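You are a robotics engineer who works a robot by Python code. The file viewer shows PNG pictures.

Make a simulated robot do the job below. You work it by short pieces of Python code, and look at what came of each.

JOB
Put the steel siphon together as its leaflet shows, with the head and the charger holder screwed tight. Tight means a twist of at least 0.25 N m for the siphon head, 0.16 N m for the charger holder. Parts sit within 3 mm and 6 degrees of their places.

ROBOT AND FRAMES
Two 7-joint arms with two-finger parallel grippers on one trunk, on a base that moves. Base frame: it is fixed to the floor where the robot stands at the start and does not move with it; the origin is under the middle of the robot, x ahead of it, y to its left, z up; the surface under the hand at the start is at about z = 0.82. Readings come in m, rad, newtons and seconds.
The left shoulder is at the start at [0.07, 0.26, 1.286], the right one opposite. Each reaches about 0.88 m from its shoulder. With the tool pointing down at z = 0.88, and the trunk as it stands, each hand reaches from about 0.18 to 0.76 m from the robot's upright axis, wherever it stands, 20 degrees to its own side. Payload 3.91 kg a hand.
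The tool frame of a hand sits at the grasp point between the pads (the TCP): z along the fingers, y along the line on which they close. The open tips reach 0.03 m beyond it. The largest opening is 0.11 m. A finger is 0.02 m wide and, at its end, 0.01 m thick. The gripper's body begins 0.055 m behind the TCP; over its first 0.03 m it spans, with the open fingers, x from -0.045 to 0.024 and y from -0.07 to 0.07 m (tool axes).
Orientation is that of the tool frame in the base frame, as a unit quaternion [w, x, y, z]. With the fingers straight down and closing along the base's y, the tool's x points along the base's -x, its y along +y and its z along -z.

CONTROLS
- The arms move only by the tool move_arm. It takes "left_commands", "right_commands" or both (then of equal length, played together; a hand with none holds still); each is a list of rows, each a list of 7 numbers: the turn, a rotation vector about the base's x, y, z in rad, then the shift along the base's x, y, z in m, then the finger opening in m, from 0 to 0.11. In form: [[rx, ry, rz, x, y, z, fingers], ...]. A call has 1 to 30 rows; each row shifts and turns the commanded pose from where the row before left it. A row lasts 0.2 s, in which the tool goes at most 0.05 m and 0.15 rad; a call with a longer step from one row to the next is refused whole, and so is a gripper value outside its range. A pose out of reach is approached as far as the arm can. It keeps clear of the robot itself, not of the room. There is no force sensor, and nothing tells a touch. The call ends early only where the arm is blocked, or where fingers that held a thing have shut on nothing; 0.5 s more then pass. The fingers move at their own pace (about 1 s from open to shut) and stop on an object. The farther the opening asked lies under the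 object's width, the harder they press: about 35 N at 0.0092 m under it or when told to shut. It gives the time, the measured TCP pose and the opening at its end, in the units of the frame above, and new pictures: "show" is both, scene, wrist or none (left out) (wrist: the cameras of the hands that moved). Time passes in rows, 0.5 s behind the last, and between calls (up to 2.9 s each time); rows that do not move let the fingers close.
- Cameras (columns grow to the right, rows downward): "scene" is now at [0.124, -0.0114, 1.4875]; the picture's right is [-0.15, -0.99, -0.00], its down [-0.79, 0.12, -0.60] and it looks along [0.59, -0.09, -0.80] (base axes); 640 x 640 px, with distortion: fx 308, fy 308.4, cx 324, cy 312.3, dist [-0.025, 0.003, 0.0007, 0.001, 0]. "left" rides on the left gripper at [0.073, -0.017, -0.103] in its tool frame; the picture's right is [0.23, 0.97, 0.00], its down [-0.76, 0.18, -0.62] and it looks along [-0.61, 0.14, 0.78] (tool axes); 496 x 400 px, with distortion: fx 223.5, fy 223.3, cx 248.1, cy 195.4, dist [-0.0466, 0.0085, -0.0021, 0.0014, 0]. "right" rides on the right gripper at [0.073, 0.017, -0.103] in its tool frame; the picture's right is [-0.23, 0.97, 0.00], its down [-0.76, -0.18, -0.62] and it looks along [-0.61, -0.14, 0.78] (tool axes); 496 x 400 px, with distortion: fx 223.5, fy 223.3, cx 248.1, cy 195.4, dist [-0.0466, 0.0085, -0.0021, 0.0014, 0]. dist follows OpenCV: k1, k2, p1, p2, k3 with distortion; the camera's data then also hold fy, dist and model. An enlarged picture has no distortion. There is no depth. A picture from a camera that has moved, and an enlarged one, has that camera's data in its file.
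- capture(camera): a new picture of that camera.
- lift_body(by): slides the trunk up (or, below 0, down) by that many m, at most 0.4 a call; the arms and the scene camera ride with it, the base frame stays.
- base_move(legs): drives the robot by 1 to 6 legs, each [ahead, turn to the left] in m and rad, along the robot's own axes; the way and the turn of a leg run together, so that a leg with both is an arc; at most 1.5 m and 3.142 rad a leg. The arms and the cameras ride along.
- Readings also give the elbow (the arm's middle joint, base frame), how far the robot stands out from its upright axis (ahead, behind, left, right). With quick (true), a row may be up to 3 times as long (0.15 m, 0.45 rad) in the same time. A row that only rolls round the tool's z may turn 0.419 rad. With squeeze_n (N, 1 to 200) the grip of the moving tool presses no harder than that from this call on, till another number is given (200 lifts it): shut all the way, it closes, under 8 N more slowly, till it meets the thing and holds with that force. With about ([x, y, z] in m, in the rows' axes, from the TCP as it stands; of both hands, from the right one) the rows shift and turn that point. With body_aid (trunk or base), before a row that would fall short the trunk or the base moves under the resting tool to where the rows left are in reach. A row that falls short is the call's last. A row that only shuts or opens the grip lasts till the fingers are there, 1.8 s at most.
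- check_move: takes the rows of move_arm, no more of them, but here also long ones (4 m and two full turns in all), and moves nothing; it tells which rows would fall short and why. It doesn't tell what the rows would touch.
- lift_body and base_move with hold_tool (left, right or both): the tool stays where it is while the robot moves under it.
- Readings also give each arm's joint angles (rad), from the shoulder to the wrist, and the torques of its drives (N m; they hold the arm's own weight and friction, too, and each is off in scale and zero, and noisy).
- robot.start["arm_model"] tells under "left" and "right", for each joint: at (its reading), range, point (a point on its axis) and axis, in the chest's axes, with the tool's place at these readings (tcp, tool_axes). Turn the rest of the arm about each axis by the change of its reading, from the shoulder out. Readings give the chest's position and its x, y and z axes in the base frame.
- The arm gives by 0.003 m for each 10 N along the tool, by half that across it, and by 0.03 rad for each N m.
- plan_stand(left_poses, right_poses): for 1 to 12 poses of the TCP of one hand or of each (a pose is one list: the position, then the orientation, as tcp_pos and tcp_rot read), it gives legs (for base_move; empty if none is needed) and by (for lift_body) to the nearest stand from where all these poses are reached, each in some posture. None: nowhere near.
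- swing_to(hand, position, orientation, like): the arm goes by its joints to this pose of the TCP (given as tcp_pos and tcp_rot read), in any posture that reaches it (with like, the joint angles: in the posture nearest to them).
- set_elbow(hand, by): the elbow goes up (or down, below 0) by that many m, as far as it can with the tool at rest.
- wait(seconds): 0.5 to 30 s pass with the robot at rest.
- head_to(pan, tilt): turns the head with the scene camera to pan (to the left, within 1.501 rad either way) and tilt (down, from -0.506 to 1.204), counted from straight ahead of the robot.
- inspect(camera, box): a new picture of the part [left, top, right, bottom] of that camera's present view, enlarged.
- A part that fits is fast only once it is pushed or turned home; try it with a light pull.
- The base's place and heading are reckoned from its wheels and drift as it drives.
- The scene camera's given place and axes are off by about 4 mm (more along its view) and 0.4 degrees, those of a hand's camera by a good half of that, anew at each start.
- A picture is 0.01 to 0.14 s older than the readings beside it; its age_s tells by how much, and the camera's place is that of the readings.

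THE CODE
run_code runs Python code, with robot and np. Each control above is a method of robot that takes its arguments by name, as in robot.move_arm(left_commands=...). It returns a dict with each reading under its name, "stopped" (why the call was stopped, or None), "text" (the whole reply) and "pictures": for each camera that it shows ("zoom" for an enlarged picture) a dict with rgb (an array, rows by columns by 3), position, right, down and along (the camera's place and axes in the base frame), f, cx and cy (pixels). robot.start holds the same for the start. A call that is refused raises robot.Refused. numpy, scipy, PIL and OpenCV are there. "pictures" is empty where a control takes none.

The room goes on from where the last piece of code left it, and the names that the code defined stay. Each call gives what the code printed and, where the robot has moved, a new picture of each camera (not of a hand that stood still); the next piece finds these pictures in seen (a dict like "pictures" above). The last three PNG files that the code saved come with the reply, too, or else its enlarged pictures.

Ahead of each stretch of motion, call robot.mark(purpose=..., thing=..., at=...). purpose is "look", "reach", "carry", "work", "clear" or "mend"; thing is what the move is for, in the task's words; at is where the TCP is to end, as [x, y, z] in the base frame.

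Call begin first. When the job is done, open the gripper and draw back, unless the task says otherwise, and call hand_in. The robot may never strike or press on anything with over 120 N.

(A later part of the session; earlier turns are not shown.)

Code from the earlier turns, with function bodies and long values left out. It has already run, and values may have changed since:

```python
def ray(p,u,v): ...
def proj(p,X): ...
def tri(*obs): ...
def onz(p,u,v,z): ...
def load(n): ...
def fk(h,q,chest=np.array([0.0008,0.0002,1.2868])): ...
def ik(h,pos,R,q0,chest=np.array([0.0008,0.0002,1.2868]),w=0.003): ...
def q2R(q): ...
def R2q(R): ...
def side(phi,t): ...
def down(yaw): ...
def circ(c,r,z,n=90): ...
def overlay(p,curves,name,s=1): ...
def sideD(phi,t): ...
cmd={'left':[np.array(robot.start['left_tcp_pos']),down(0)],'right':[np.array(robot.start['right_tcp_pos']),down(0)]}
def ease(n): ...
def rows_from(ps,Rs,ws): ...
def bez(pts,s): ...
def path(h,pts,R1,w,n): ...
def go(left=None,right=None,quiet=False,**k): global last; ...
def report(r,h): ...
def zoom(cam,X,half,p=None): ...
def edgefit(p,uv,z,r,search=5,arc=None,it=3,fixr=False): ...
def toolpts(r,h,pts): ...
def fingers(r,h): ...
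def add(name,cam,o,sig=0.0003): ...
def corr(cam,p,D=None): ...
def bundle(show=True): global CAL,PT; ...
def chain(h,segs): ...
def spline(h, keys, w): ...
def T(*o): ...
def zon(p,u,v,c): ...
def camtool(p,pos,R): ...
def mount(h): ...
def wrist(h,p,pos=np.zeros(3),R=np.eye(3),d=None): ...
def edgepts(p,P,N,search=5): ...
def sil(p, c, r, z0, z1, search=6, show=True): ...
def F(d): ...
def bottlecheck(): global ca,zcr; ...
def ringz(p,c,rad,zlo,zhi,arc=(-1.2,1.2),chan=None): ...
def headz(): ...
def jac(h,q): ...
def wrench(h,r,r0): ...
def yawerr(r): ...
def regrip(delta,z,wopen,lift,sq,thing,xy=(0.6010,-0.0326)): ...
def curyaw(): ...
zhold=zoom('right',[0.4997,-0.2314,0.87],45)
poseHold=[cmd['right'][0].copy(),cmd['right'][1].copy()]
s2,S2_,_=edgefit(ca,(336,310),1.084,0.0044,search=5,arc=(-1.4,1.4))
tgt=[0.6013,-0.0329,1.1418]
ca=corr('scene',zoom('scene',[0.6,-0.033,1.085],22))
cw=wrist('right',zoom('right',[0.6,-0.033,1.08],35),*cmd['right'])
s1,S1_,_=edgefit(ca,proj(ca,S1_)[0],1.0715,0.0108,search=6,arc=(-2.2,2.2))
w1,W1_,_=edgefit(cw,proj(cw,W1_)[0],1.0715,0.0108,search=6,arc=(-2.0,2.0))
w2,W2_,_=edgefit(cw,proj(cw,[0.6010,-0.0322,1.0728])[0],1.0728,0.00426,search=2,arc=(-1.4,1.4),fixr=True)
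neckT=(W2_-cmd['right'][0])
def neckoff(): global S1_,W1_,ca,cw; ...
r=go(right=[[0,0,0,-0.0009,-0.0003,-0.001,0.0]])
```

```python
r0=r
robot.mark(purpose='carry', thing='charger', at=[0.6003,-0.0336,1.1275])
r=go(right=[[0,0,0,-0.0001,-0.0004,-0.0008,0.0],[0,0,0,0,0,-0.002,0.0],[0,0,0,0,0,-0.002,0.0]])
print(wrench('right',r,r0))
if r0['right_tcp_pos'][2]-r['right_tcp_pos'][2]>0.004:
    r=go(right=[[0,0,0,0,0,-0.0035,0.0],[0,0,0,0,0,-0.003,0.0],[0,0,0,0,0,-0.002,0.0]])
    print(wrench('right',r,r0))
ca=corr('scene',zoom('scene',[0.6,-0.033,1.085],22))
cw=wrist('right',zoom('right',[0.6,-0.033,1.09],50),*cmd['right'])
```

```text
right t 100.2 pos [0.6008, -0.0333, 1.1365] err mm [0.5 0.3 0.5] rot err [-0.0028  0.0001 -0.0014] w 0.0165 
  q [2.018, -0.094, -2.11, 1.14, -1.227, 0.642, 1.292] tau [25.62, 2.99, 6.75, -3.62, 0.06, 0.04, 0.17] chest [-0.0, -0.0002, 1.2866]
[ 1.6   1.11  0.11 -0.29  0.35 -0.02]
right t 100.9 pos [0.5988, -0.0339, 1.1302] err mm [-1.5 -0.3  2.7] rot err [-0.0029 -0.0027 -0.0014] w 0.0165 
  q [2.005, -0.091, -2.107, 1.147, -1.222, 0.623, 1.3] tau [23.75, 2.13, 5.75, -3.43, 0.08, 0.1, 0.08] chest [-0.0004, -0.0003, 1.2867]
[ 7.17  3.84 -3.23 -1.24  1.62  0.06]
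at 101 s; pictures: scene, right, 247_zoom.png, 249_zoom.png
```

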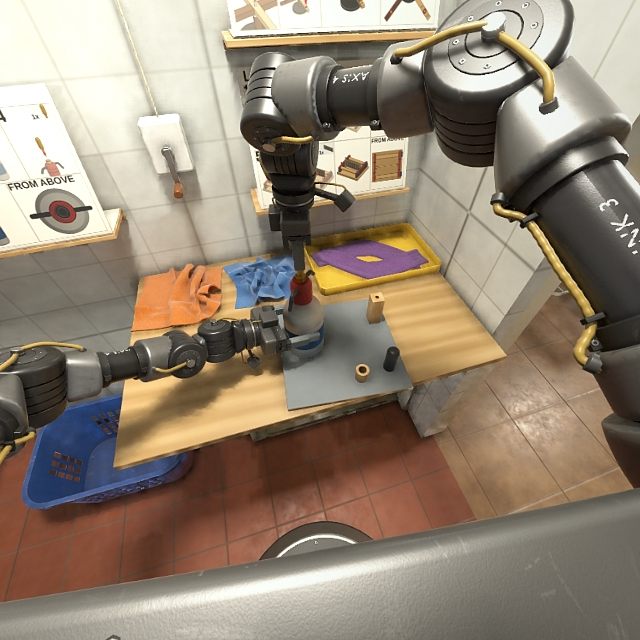

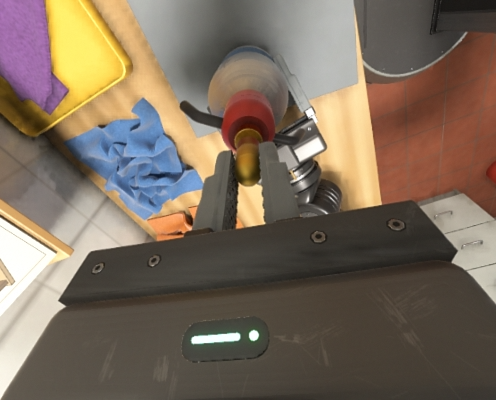

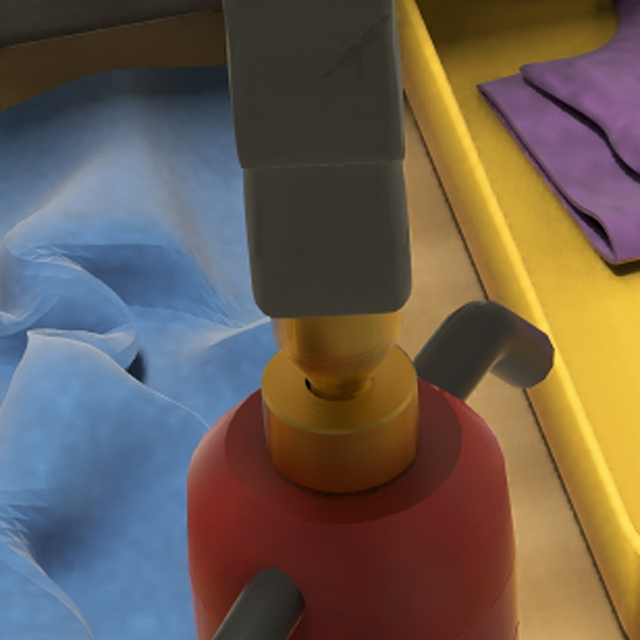

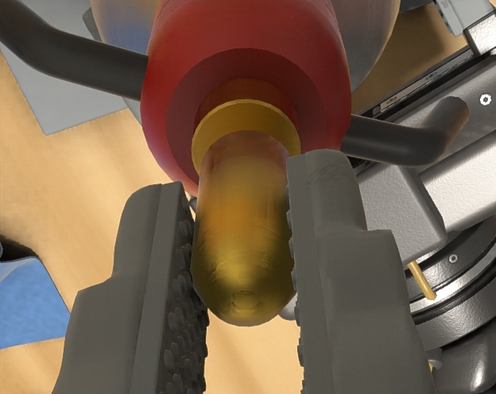

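```python
p=cmd['right'][0].copy()
robot.mark(purpose='clear', thing='charger', at=[float(x) for x in p])
r=go(right=[[0,0,0,0,0,0,0.048]])
tgt=[0.4997,-0.2316,0.95];dy=3.3-1.5
robot.mark(purpose='reach', thing='charger holder', at=tgt)
rows=spline('right',[(1,[p[0],p[1],1.147],0),(3,[0.597,-0.039,1.183],0.12),(7,[0.535,-0.165,1.16],0.75),(10,[0.503,-0.225,1.07],1.25),(14,[0.4997,-0.2316,0.96],dy-0.07),(15,tgt,dy)],0.048)
r=go(right=rows,quick=True)
ca=corr('scene',zoom('scene',[0.6,-0.033,1.09],24))
zc=zoom('right',[0.4997,-0.2314,0.88],55)
zs_=robot.inspect(camera='left',box=[30,0,180,121])['pictures']['zoom']
```

```text
right t 101.8 pos [0.5998, -0.032, 1.1276] err mm [-0.5  1.6  0.1] rot err [-0.0015 -0.0014 -0.0014] w 0.0474 
  q [2.002, -0.091, -2.107, 1.148, -1.22, 0.621, 1.3] tau [26.19, 1.72, 6.28, -3.88, -0.12, 0.18, 0.09] chest [-0.0001, -0.0002, 1.2866]
max step 0.0455 0.181
right t 105.2 pos [0.5009, -0.2324, 0.9512] err mm [ 1.2 -0.8  1.2] rot err [0.0038 0.0023 0.0017] w 0.0474 
  q [1.773, 0.485, -2.192, 1.845, -1.016, 0.04, -0.417] tau [23.48, -1.04, 8.65, -0.53, 0.09, 0.16, 0.12] chest [-0.0, -0.0002, 1.2868]
at 105 s; pictures: scene, right, 254_zoom.png, 256_zoom.png, 257_zoom.png
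```

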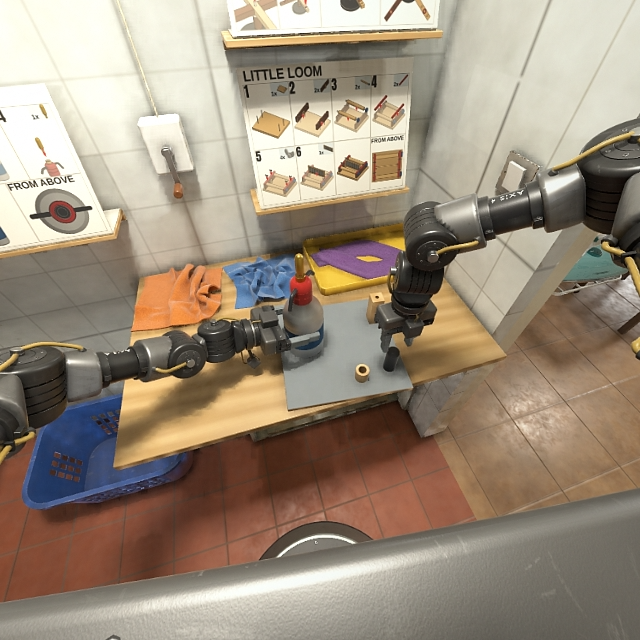

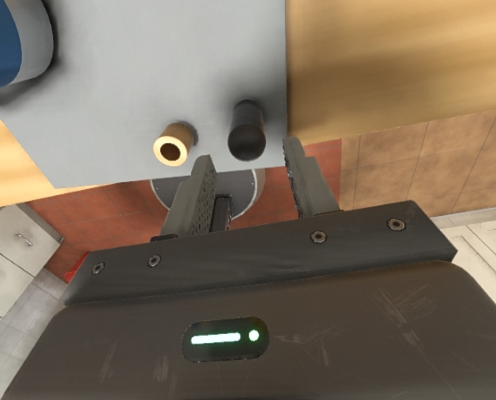

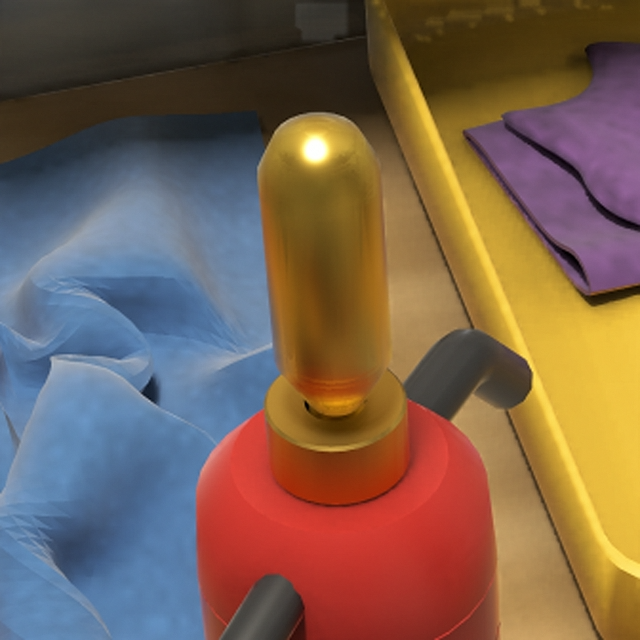

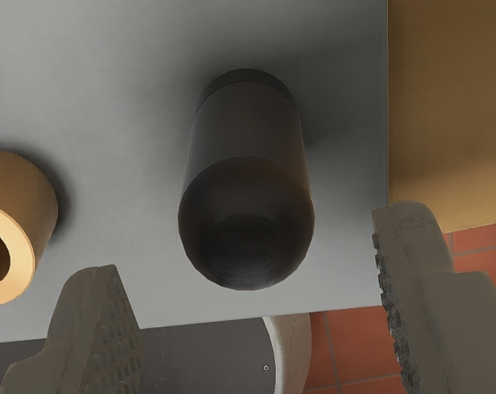

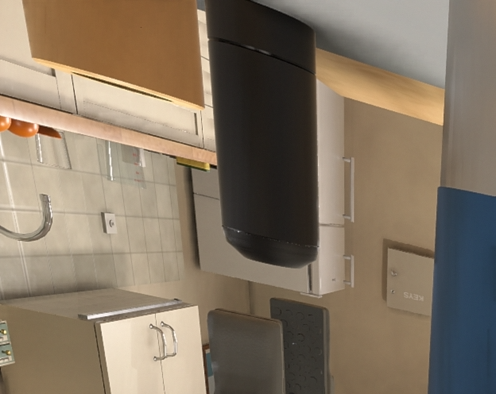

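```python
s1,S1_,_=edgefit(ca,(337,405),1.0715,0.0108,search=6,arc=(-1.9,1.9))
sil(ca,S1_,0.0088,1.084,1.092,6);sil(ca,S1_,0.0088,1.105,1.113,8)
caC=ca
cw=wrist('right',zc,*cmd['right'])
sil(cw,cmd['right'][0],0.015,0.845,0.885,7)
k7,K7,_=edgefit(cw,(247,118),0.830,0.015,search=5,arc=(-1.3,1.3),fixr=True)
k8,K8,_=edgefit(cw,(246,222),0.894,0.015,search=4,arc=(-1.6,1.6),fixr=True)
ch_=wrist('right',zhold,poseHold[0]+[0.001,-0.0005,-0.002],poseHold[1])
k9,K9,_=edgefit(ch_,(222,193),0.894,0.015,search=8,arc=(-1.6,1.6),fixr=True)
print(tri(k8,k9))
cl=wrist('left',zs_,*cmd['left'])
sil(cl,cmd['right'][0],0.015,0.86,0.888,12)
overlay(cl,[cmd['right'][0]+np.array([[-.01,s*.024,0],[-.01,s*.024,.03],[.01,s*.024,.03],[.01,s*.024,0]])@cmd['right'][1].T for s in(1,-1)]+[circ(cmd['right'][0],0.015,z) for z in(0.83,0.894)],'o1.png',2)
overlay(cw,[circ(cmd['right'][0],0.015,z) for z in(0.83,0.894)],'o2.png',2)
```

```text
fit [ 0.5986 -0.0323  1.0715] r 0.01099 uv [334.7 402. ] mad mm 0.036
sil off mm -0.23 along [0.045 0.999] r 8.91 edges [(np.float64(8.67), np.float64(0.02)), (np.float64(-9.14), np.float64(0.04))]
sil off mm -0.26 along [0.045 0.999] r 8.96 edges [(np.float64(8.71), np.float64(0.02)), (np.float64(-9.22), np.float64(0.02))]
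sil off mm -1.04 along [-0.07  -0.998] r 14.46 edges [(np.float64(13.43), np.float64(0.14)), (np.float64(-15.48), np.float64(0.32))]
fit [ 0.4992 -0.2302  0.83  ] r 0.015 uv [246.2 124.1] mad mm 0.041
fit [ 0.4993 -0.2305  0.894 ] r 0.015 uv [245.9 223.9] mad mm 0.065
fit [ 0.5    -0.2303  0.894 ] r 0.015 uv [214.5 202.8] mad mm 0.088
(array([ 0.4997, -0.2304,  0.8948]), [0.0001, 0.0001])
sil off mm 1.11 along [ 0.987 -0.159] r 14.78 edges [(np.float64(15.9), np.float64(0.06)), (np.float64(-13.67), np.float64(0.05))]
at 105 s; pictures: o1.png, o2.png
```

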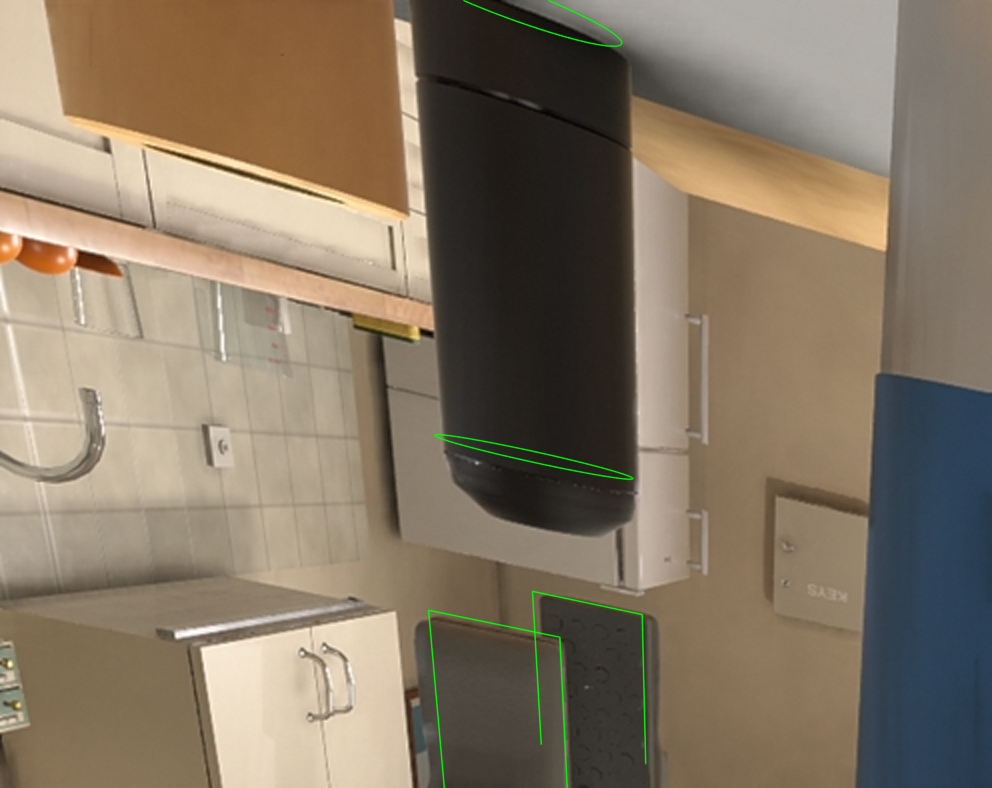

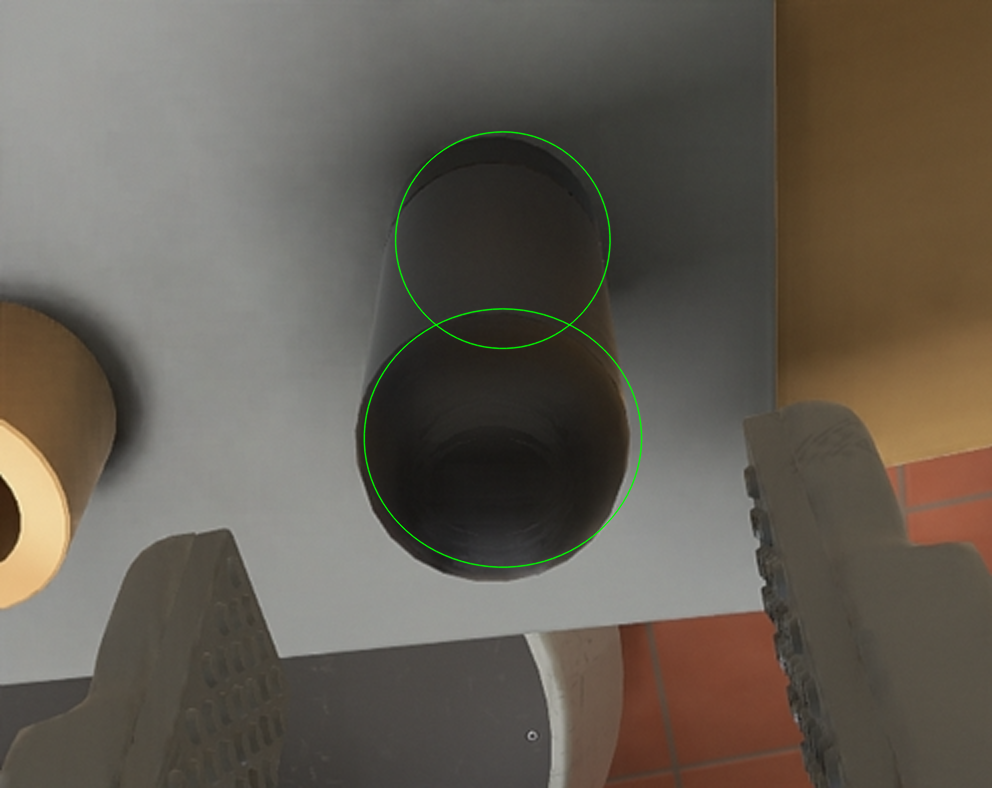

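```python
tgt=[0.4995,-0.2305,0.888]
robot.mark(purpose='reach', thing='charger holder', at=tgt)
r=go(right=spline('right',[(1,[0.4995,-0.2307,0.94],0),(4,[0.4995,-0.2305,0.894],0),(5,tgt,0)],[0.048,0.048,0.044,0.044,0.044]))
cw=wrist('right',zoom('right',[0.4997,-0.2314,0.875],70),*cmd['right'])
o_,_,_=sil(cw,cmd['right'][0],0.0147,0.845,0.885,6)
if abs(o_)<0.0015:r=go(right=[[0,0,0,0,0,0,0.0]],squeeze_n=20)
cw=wrist('right',zoom('right',[0.4997,-0.2314,0.875],70),*cmd['right'])
k7,K7,_=edgefit(cw,proj(cw,[*tgt[:2],0.83])[0],0.830,0.0147,search=5,arc=(-1.3,1.3),fixr=True)
zs_=robot.inspect(camera='left',box=[30,0,180,121])['pictures']['zoom']
```

```text
max step 0.0178 0.0
right t 106.6 pos [0.5004, -0.2319, 0.8892] err mm [ 0.9 -1.4  1.2] rot err [ 0.0038  0.0023 -0.0003] w 0.0436 
  q [1.613, 0.473, -2.166, 1.742, -0.993, -0.054, -0.487] tau [23.41, -0.16, 8.75, 0.16, -0.07, 0.03, 0.13] chest [-0.0, -0.0005, 1.2868]
sil off mm -0.04 along [-0.07  -0.998] r 14.56 edges [(np.float64(14.52), np.float64(0.24)), (np.float64(-14.6), np.float64(0.04))]
right t 107.9 pos [0.4981, -0.2311, 0.8888] err mm [-1.4 -0.6  0.8] rot err [ 0.0038  0.0023 -0.0003] w 0.0292 
  q [1.611, 0.475, -2.166, 1.744, -0.995, -0.056, -0.487] tau [23.69, -1.06, 8.23, -0.22, 0.03, 0.1, 0.13] chest [-0.0001, -0.0003, 1.2867]
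fit [ 0.4992 -0.2305  0.83  ] r 0.0147 uv [253.2 107.5] mad mm 0.041
at 108 s; pictures: scene, right, 261_zoom.png, 264_zoom.png, 265_zoom.png
```

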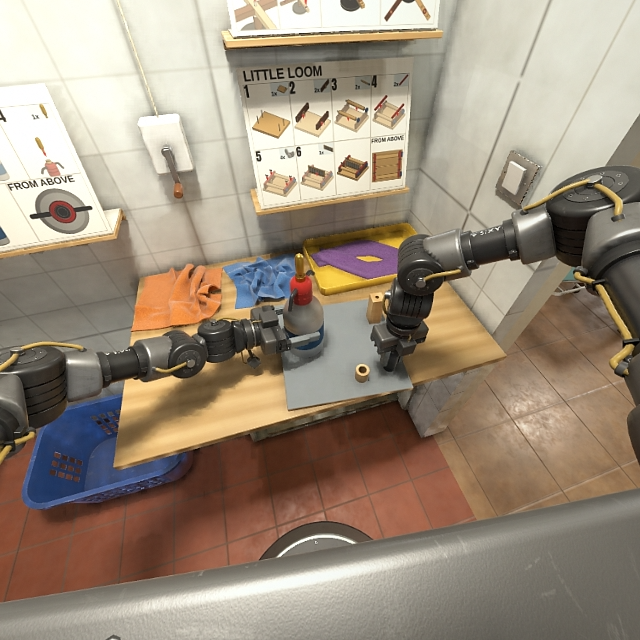

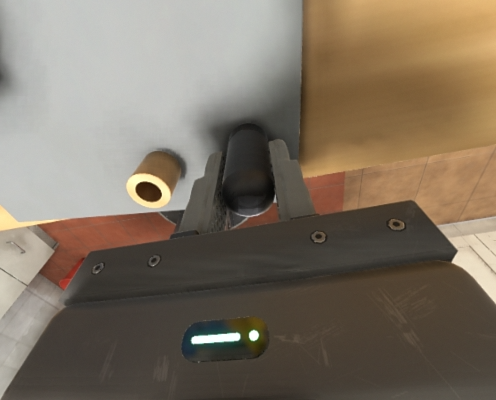

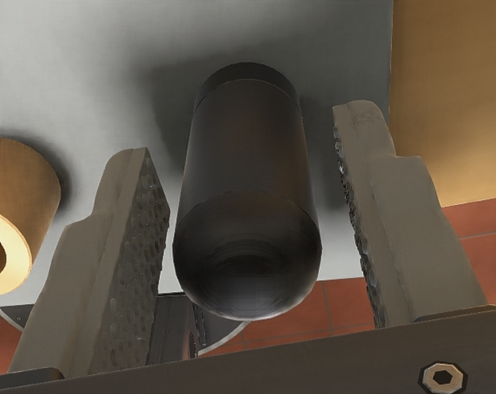

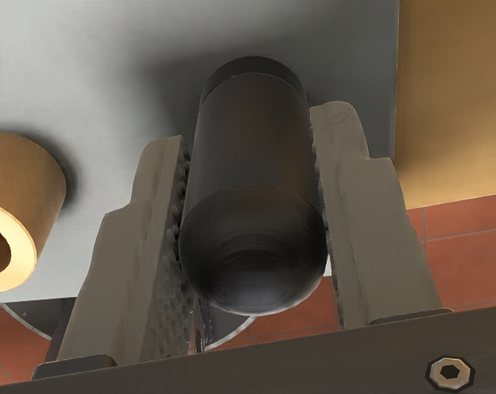

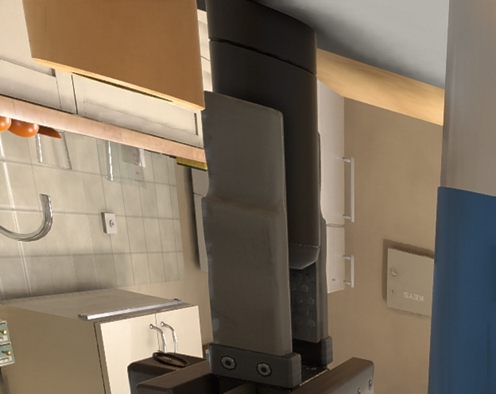

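```python
holdT=K7-cmd['right'][0]
p=cmd['right'][0].copy()
tgt=[0.6008,-0.0328,1.196];dy=5.45-3.3
robot.mark(purpose='carry', thing='charger holder', at=tgt)
rows=spline('right',[(1,[p[0],p[1],0.903],0),(4,[0.503,-0.224,1.02],0.4),(8,[0.533,-0.165,1.175],1.1),(12,[0.59,-0.054,1.212],1.85),(14,[0.6005,-0.0335,1.202],dy-0.04),(15,tgt,dy)],0.0)
c=robot.check_move(right_commands=[[float(x) for x in a] for a in rows]);print(c['text'])
assert 'every row' in c['text']
r=go(right=rows,quick=True)
ca=corr('scene',zoom('scene',[0.6,-0.033,1.115],28))
cw=wrist('right',zoom('right',[0.6,-0.033,1.11],45),*cmd['right'])
```

```text
max step 0.0488 0.199
every row is in reach
right t 111.4 pos [0.6007, -0.0342, 1.197] err mm [-0.1 -1.4  1. ] rot err [-0.0002  0.0045  0.0034] w 0.0292 
  q [2.199, -0.15, -2.327, 1.155, -1.011, 0.901, -2.56] tau [24.6, 4.42, 5.08, -4.93, 0.09, 0.01, 0.16] chest [0.0005, -0.0001, 1.2878]
at 111 s; pictures: scene, right, 270_zoom.png, 272_zoom.png
```

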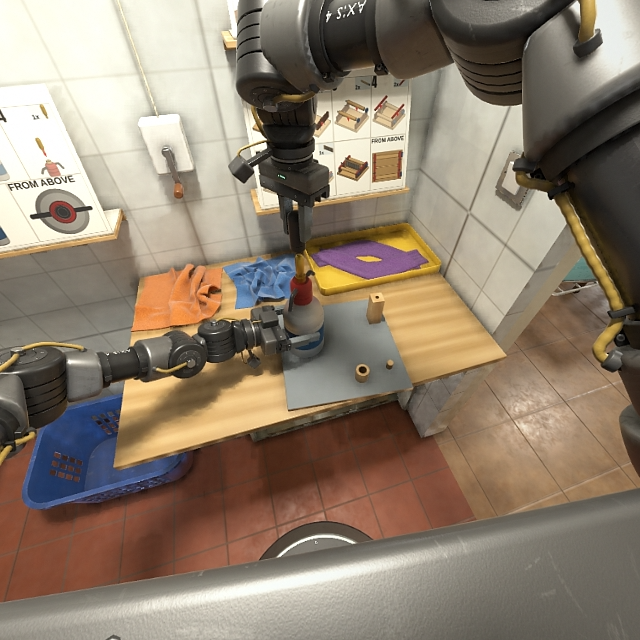

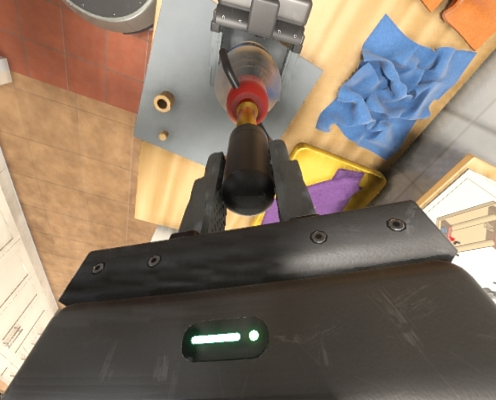

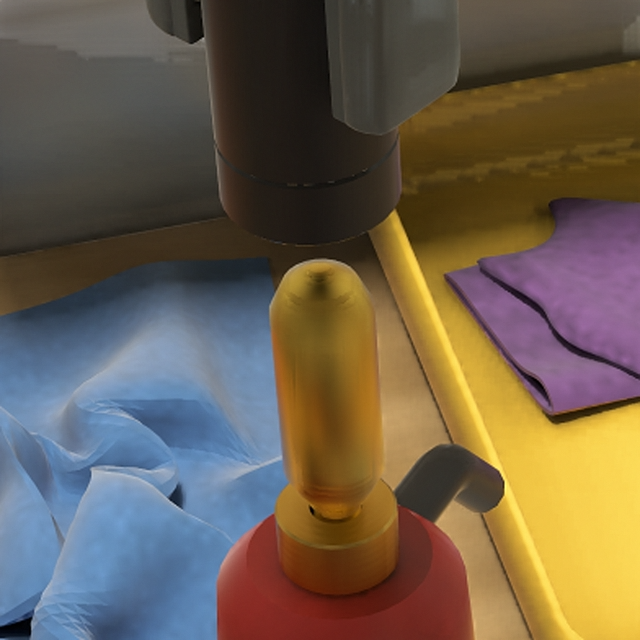

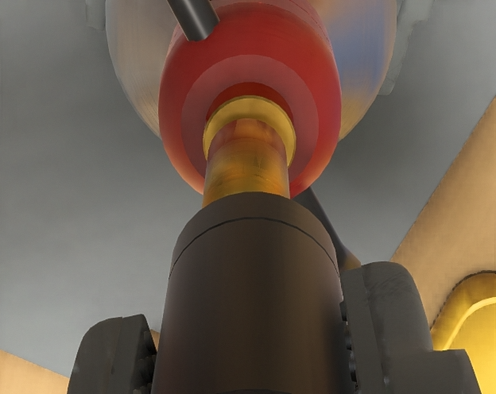

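```python
def holdoff(hz,chg=None):
    global S1_,W1_
    s1,S1_,_=edgefit(ca,proj(ca,S1_)[0],1.0715,0.0109,search=6,arc=(-1.7,1.7))
    print('scene holder');a,l,_=sil(ca,S1_,0.0148,hz+0.003,hz+0.009,8)
    if chg: print('scene charger');sil(ca,S1_,0.0089,*chg,6)
    c=cmd['right'][0]
    print('wrist holder');b,m,_=sil(cw,c,0.0147,c[2]-0.05,c[2]-0.036,6)
    print('wrist head');b2,m,_=sil(cw,c,0.0237,1.02,1.04,8)
    if chg: print('wrist charger');sil(cw,c,0.0088,*chg,8)
    e=np.linalg.solve(np.array([l,m]),[a,b-b2]);print('holder - head mm',(e*1000).round(2));return e
e=holdoff(1.139,(1.100,1.112))
w1,W1_,_=edgefit(cw,(250,143),1.0715,0.0108,search=4,arc=(-1.9,1.9))
print((W1_-cmd['right'][0])[:2]@np.array([0.873,0.487]))
s3,S3_,_=edgefit(ca,(310,192),1.139,0.0148,search=6,arc=(-1.4,1.4))
```

```text
fit [ 0.5986 -0.0328  1.0715] r 0.01106 uv [335.7 506.6] mad mm 0.061
scene holder
sil off mm 0.18 along [0.046 0.999] r 15.01 edges [(np.float64(15.19), np.float64(0.03)), (np.float64(-14.83), np.float64(0.02))]
scene charger
sil off mm -0.22 along [0.046 0.999] r 8.95 edges [(np.float64(8.73), np.float64(0.01)), (np.float64(-9.18), np.float64(0.04))]
wrist holder
sil off mm 0.1 along [0.873 0.487] r 14.8 edges [(np.float64(14.9), np.float64(0.34)), (np.float64(-14.7), np.float64(0.03))]
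wrist head
sil off mm -0.99 along [0.873 0.487] r 23.36 edges [(np.float64(22.41), np.float64(0.18)), (np.float64(-24.3), np.float64(0.08))]
wrist charger
sil off mm -1.48 along [0.873 0.487] r 8.96 edges [(np.float64(7.49), np.float64(1.08)), (np.float64(-10.42), np.float64(0.03))]
holder - head mm [1.18 0.12]
fit [ 0.5998 -0.0324  1.0715] r 0.0104 uv [250.4 142.3] mad mm 0.11
-0.0007006424108652023
fit [ 0.6025 -0.0328  1.139 ] r 0.01522 uv [310.7 186.5] mad mm 0.068
at 111 s; pictures: none, as the robot has not moved
```

```python
tgt=[0.5998,-0.0329,1.130]
robot.mark(purpose='carry', thing='charger holder', at=tgt)
r0=r
r=go(right=spline('right',[(1,[0.5997,-0.0329,1.19],0),(3,[0.5997,-0.0329,1.17],0),(6,[0.5998,-0.0329,1.135],0),(7,tgt,0)],0.0))
print(wrench('right',r,r0))
ca=corr('scene',zoom('scene',[0.6,-0.033,1.08],24))
cw=wrist('right',zoom('right',[0.6,-0.033,1.07],55),*cmd['right'])
```

```text
max step 0.013 0.0
right t 113.3 pos [0.5997, -0.0318, 1.1326] err mm [-0.1  1.1  2.6] rot err [0.0016 0.0037 0.0016] w 0.0292 
  q [2.093, -0.124, -2.3, 1.223, -0.963, 0.747, -2.492] tau [24.85, 2.28, 5.55, -4.62, 0.04, 0.21, 0.1] chest [0.0004, -0.0003, 1.2878]
[ 1.75  4.55  0.91 -1.46  0.64  0.07]
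at 113 s; pictures: scene, right, 276_zoom.png, 278_zoom.png
```

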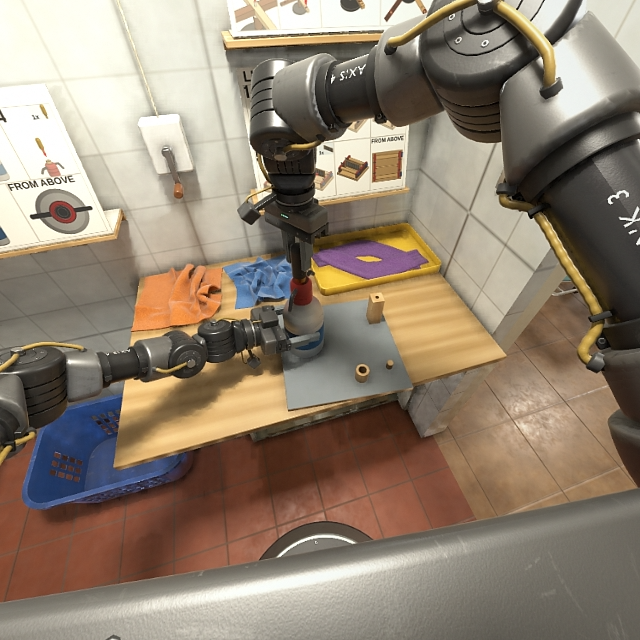

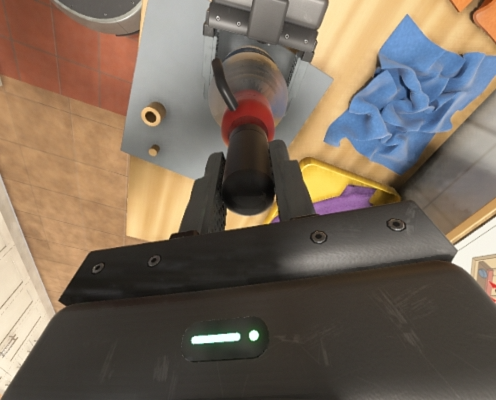

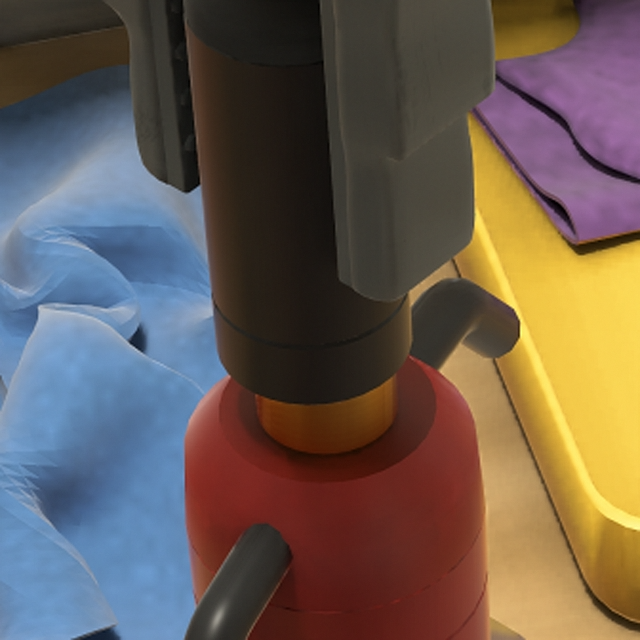

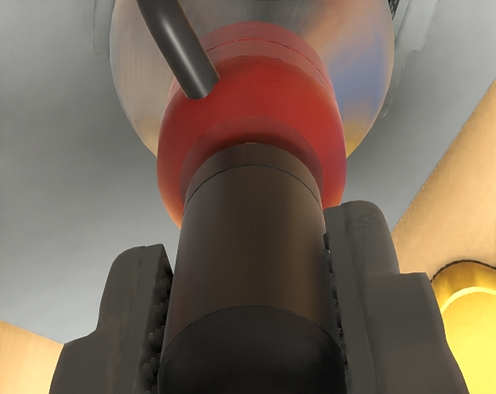

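```python
def holdoff2(hz):
    a,l,_=sil(ca,S1_,0.015,hz+0.003,hz+0.009,12)
    a2,l,_=sil(ca,S1_,0.024,1.015,1.04,7)
    c=cmd['right'][0]
    b,m,_=sil(cw,c,0.0147,c[2]-0.05,c[2]-0.036,6)
    b2,m,_=sil(cw,c,0.0237,1.02,1.04,8)
    e=np.linalg.solve(np.array([l,m]),[a-a2,b-b2]);print('holder - head mm',(e*1000).round(2))
    zb_=ringz(ca,S1_[:2]+a2*l+e,0.015,1.058,1.085,arc=(-0.7,0.7),chan=lambda im:-im[...,0])
    zr_=ringz(ca,S1_[:2]+a2*l,0.011,1.056,1.065,arc=(-0.9,0.9),chan=lambda im:im[...,1]+im[...,0])
    print('holder bottom',zb_,'boss foot',zr_)
    return e
e=holdoff2(1.076)
```

```text
sil off mm 1.17 along [0.045 0.999] r 15.06 edges [(np.float64(16.23), np.float64(0.04)), (np.float64(-13.89), np.float64(0.99))]
sil off mm 0.12 along [0.045 0.999] r 23.84 edges [(np.float64(23.96), np.float64(0.35)), (np.float64(-23.72), np.float64(0.07))]
sil off mm 0.1 along [0.873 0.487] r 14.8 edges [(np.float64(14.9), np.float64(0.33)), (np.float64(-14.7), np.float64(0.03))]
sil off mm -0.33 along [0.873 0.487] r 22.89 edges [(np.float64(22.57), np.float64(0.25)), (np.float64(-23.2), np.float64(0.36))]
holder - head mm [-0.09  1.06]
holder bottom 1.0748 boss foot 1.06065
at 113 s; pictures: none, as the robot has not moved
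```

```python
def views():
    global ca,cw
    ca=corr('scene',zoom('scene',[0.6,-0.033,1.08],24))
    cw=wrist('right',zoom('right',[0.6,-0.033,1.07],55),*cmd['right'])
robot.mark(purpose='carry', thing='charger holder', at=[0.5997,-0.034,1.12])
r=go(right=[[0,0,0,-0.0001,-0.00105,-0.002,0.0]]);r0=r
views();e=holdoff2(1.074)
if np.linalg.norm(e)<0.0007:
    r=go(right=[[0,0,0,-e[0]*0.7,-e[1]*0.7,-0.001,0.0],[0,0,0,0,0,-0.002,0.0],[0,0,0,0,0,-0.002,0.0]])
    print(wrench('right',r,r0));views();e=holdoff2(1.069)
```

```text
right t 114.0 pos [0.5998, -0.0345, 1.1295] err mm [ 0.1 -0.6  1.5] rot err [0.0016 0.0037 0.0016] w 0.0292 
  q [2.089, -0.119, -2.3, 1.23, -0.962, 0.742, -2.492] tau [25.36, 3.54, 6.1, -4.34, 0.05, 0.11, 0.09] chest [0.0005, -0.0003, 1.2878]
sil off mm -0.34 along [0.045 0.999] r 14.96 edges [(np.float64(14.62), np.float64(0.04)), (np.float64(-15.3), np.float64(0.52))]
sil off mm 0.11 along [0.045 0.999] r 23.84 edges [(np.float64(23.95), np.float64(0.35)), (np.float64(-23.74), np.float64(0.06))]
sil off mm 0.1 along [0.873 0.487] r 14.8 edges [(np.float64(14.9), np.float64(0.34)), (np.float64(-14.7), np.float64(0.03))]
sil off mm 0.26 along [0.873 0.487] r 23.4 edges [(np.float64(23.65), np.float64(0.26)), (np.float64(-23.16), np.float64(0.19))]
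holder - head mm [ 0.07 -0.45]
holder bottom 1.07305 boss foot 1.0606
right t 115.0 pos [0.5992, -0.0331, 1.1226] err mm [-0.5  0.5 -0.4] rot err [0.0016 0.0037 0.0016] w 0.0292 
  q [2.079, -0.119, -2.3, 1.232, -0.958, 0.73, -2.487] tau [25.79, 3.38, 5.59, -4.29, 0.05, 0.07, 0.09] chest [0.0006, -0.0002, 1.2878]
[ 0.7  -0.09 -0.33 -0.02  0.09  0.01]
sil off mm 0.02 along [0.046 0.999] r 14.97 edges [(np.float64(14.99), np.float64(0.07)), (np.float64(-14.95), np.float64(0.88))]
sil off mm 0.28 along [0.046 0.999] r 23.87 edges [(np.float64(24.15), np.float64(0.32)), (np.float64(-23.59), np.float64(0.06))]
sil off mm 0.08 along [0.873 0.487] r 14.78 edges [(np.float64(14.87), np.float64(0.33)), (np.float64(-14.7), np.float64(0.04))]
sil off mm 0.33 along [0.873 0.487] r 23.24 edges [(np.float64(23.56), np.float64(0.25)), (np.float64(-22.92), np.float64(0.3))]
holder - head mm [-0.15 -0.25]
holder bottom 1.0674 boss foot 1.06065
at 115 s; pictures: scene, right, 284_zoom.png, 287_zoom.png, 289_zoom.png
```

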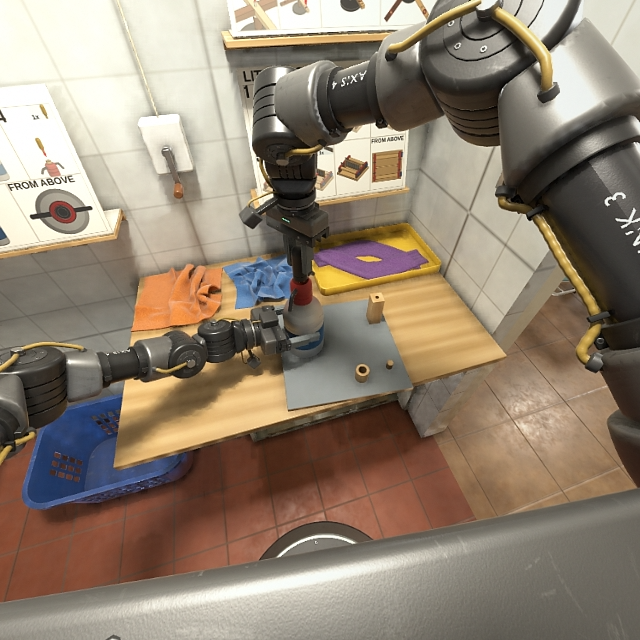

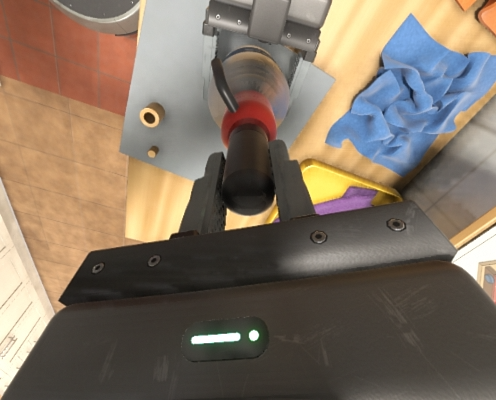

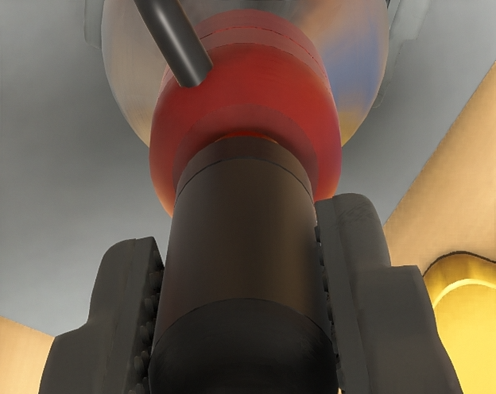

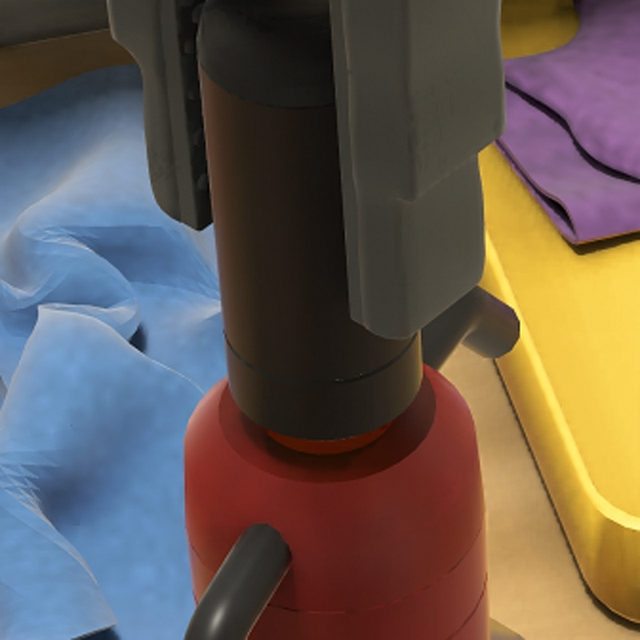

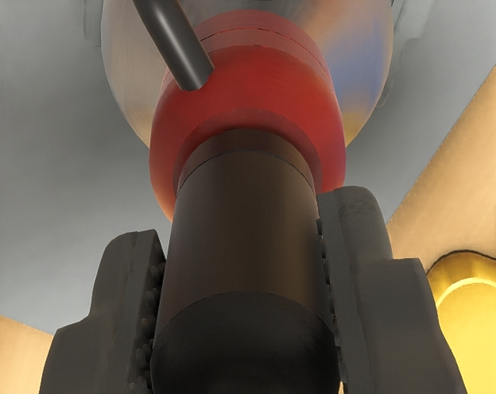

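```python
def gap():
    global ca
    ca=corr('scene',zoom('scene',[0.6,-0.033,1.07],28))
    a2,l,_=sil(ca,S1_,0.024,1.015,1.04,8,show=False);c=S1_[:2]+a2*l
    zb_=ringz(ca,c,0.015,1.055,1.072,arc=(-1.1,1.1),chan=lambda im:-(im[...,0]-im[...,2]))
    zh_=ringz(ca,c,0.024,0.997,1.012,arc=(0.0,1.2))
    print('holder bottom above head bottom mm',round((zb_-zh_)*1000,2),'head bottom',zh_);return zb_-zh_
g0=gap();zc0=cmd['right'][0][2]
robot.mark(purpose='work', thing='charger holder', at=[0.5997,-0.0336,1.119])
for i in range(2):
    r=go(right=[[0,0,0,0.00005,0.00005,-0.00125,0.0]]*2)
    g=gap();lag=(g-g0)-(cmd['right'][0][2]-zc0);print('held back mm',round(lag*1000,2),wrench('right',r,r0))
    if lag>0.0009:break
```

```text
holder bottom above head bottom mm 61.6 head bottom 1.00555
right t 115.5 pos [0.5998, -0.0343, 1.1227] err mm [ 0.  -0.8  2.2] rot err [0.0016 0.0037 0.0016] w 0.0292 
  q [2.079, -0.12, -2.3, 1.232, -0.956, 0.728, -2.487] tau [24.94, 2.79, 5.31, -4.68, -0.2, 0.14, 0.09] chest [0.0005, -0.0002, 1.2878]
holder bottom above head bottom mm 61.15 head bottom 1.00565
held back mm 2.05 [ 5.95  2.9  -0.64 -1.29  1.29  0.01]
at 115 s; pictures: scene, 292_zoom.png, 295_zoom.png
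```

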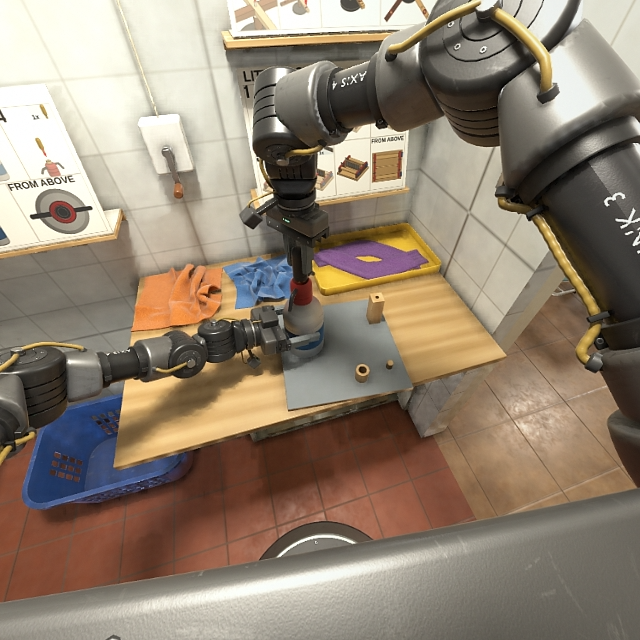

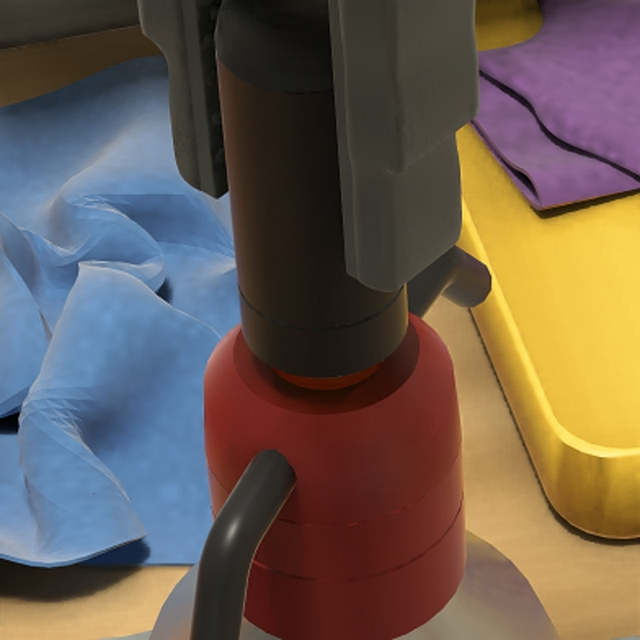

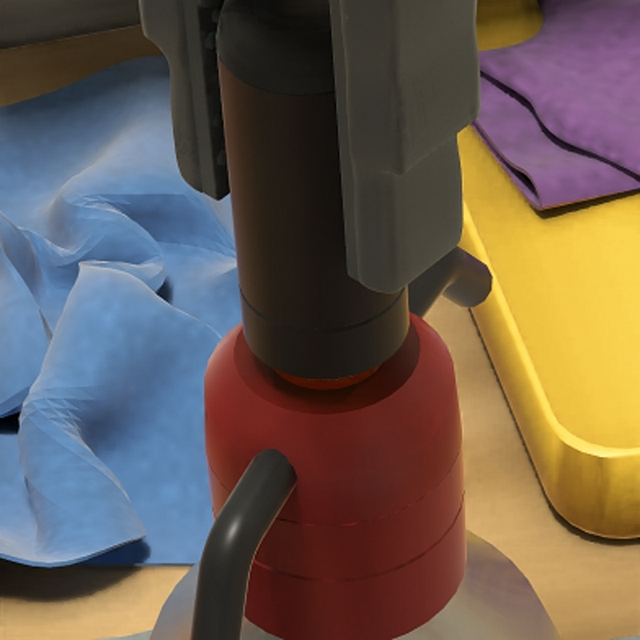

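```python
for i in range(3):
    r=go(right=[[0,0,-0.3,0,0,-0.00009,0]]*6,quick=True,squeeze_n=18)
    gap();print(yawerr(r))
    if r['right_joint torques'][6]>0.33 or r['stopped']:break
```

```text
right t 117.2 pos [0.5992, -0.0338, 1.1224] err mm [-0.6 -0.3  2.4] rot err [ 0.0049 -0.0029  0.0009] w 0.0292 
  q [1.969, -0.073, -2.049, 1.141, -1.267, 0.569, -0.873] tau [24.01, 2.7, 6.3, -2.7, -0.4, 0.02, 0.19] chest [-0.0004, 0.001, 1.2855]
holder bottom above head bottom mm 60.05 head bottom 1.0054
0.0009480111253089512
right t 118.9 pos [0.5995, -0.0339, 1.1221] err mm [-0.3 -0.4  2.7] rot err [ 0.002 -0.004 -0.001] w 0.0292 
  q [1.974, -0.077, -2.068, 1.148, -1.246, 0.579, 0.942] tau [24.17, 2.01, 5.72, -3.35, -0.52, 0.06, 0.23] chest [-0.0002, 0.0005, 1.2869]
holder bottom above head bottom mm 59.65 head bottom 1.0052
-0.0010117885533123183
right t 120.5 pos [0.5996, -0.0353, 1.1223] err mm [-0.2 -1.8  3.4] rot err [ 0.0021 -0.0039 -0.    ] w 0.0292 
  q [1.96, -0.073, -2.035, 1.134, -1.283, 0.555, 2.717] tau [23.07, 2.98, 5.57, -2.24, -0.55, 0.06, 0.16] chest [-0.0006, 0.0006, 1.2865]
holder bottom above head bottom mm 59.35 head bottom 1.00485
-1.0412744816165083e-05
at 121 s; pictures: scene, right, 299_zoom.png, 302_zoom.png, 305_zoom.png
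```

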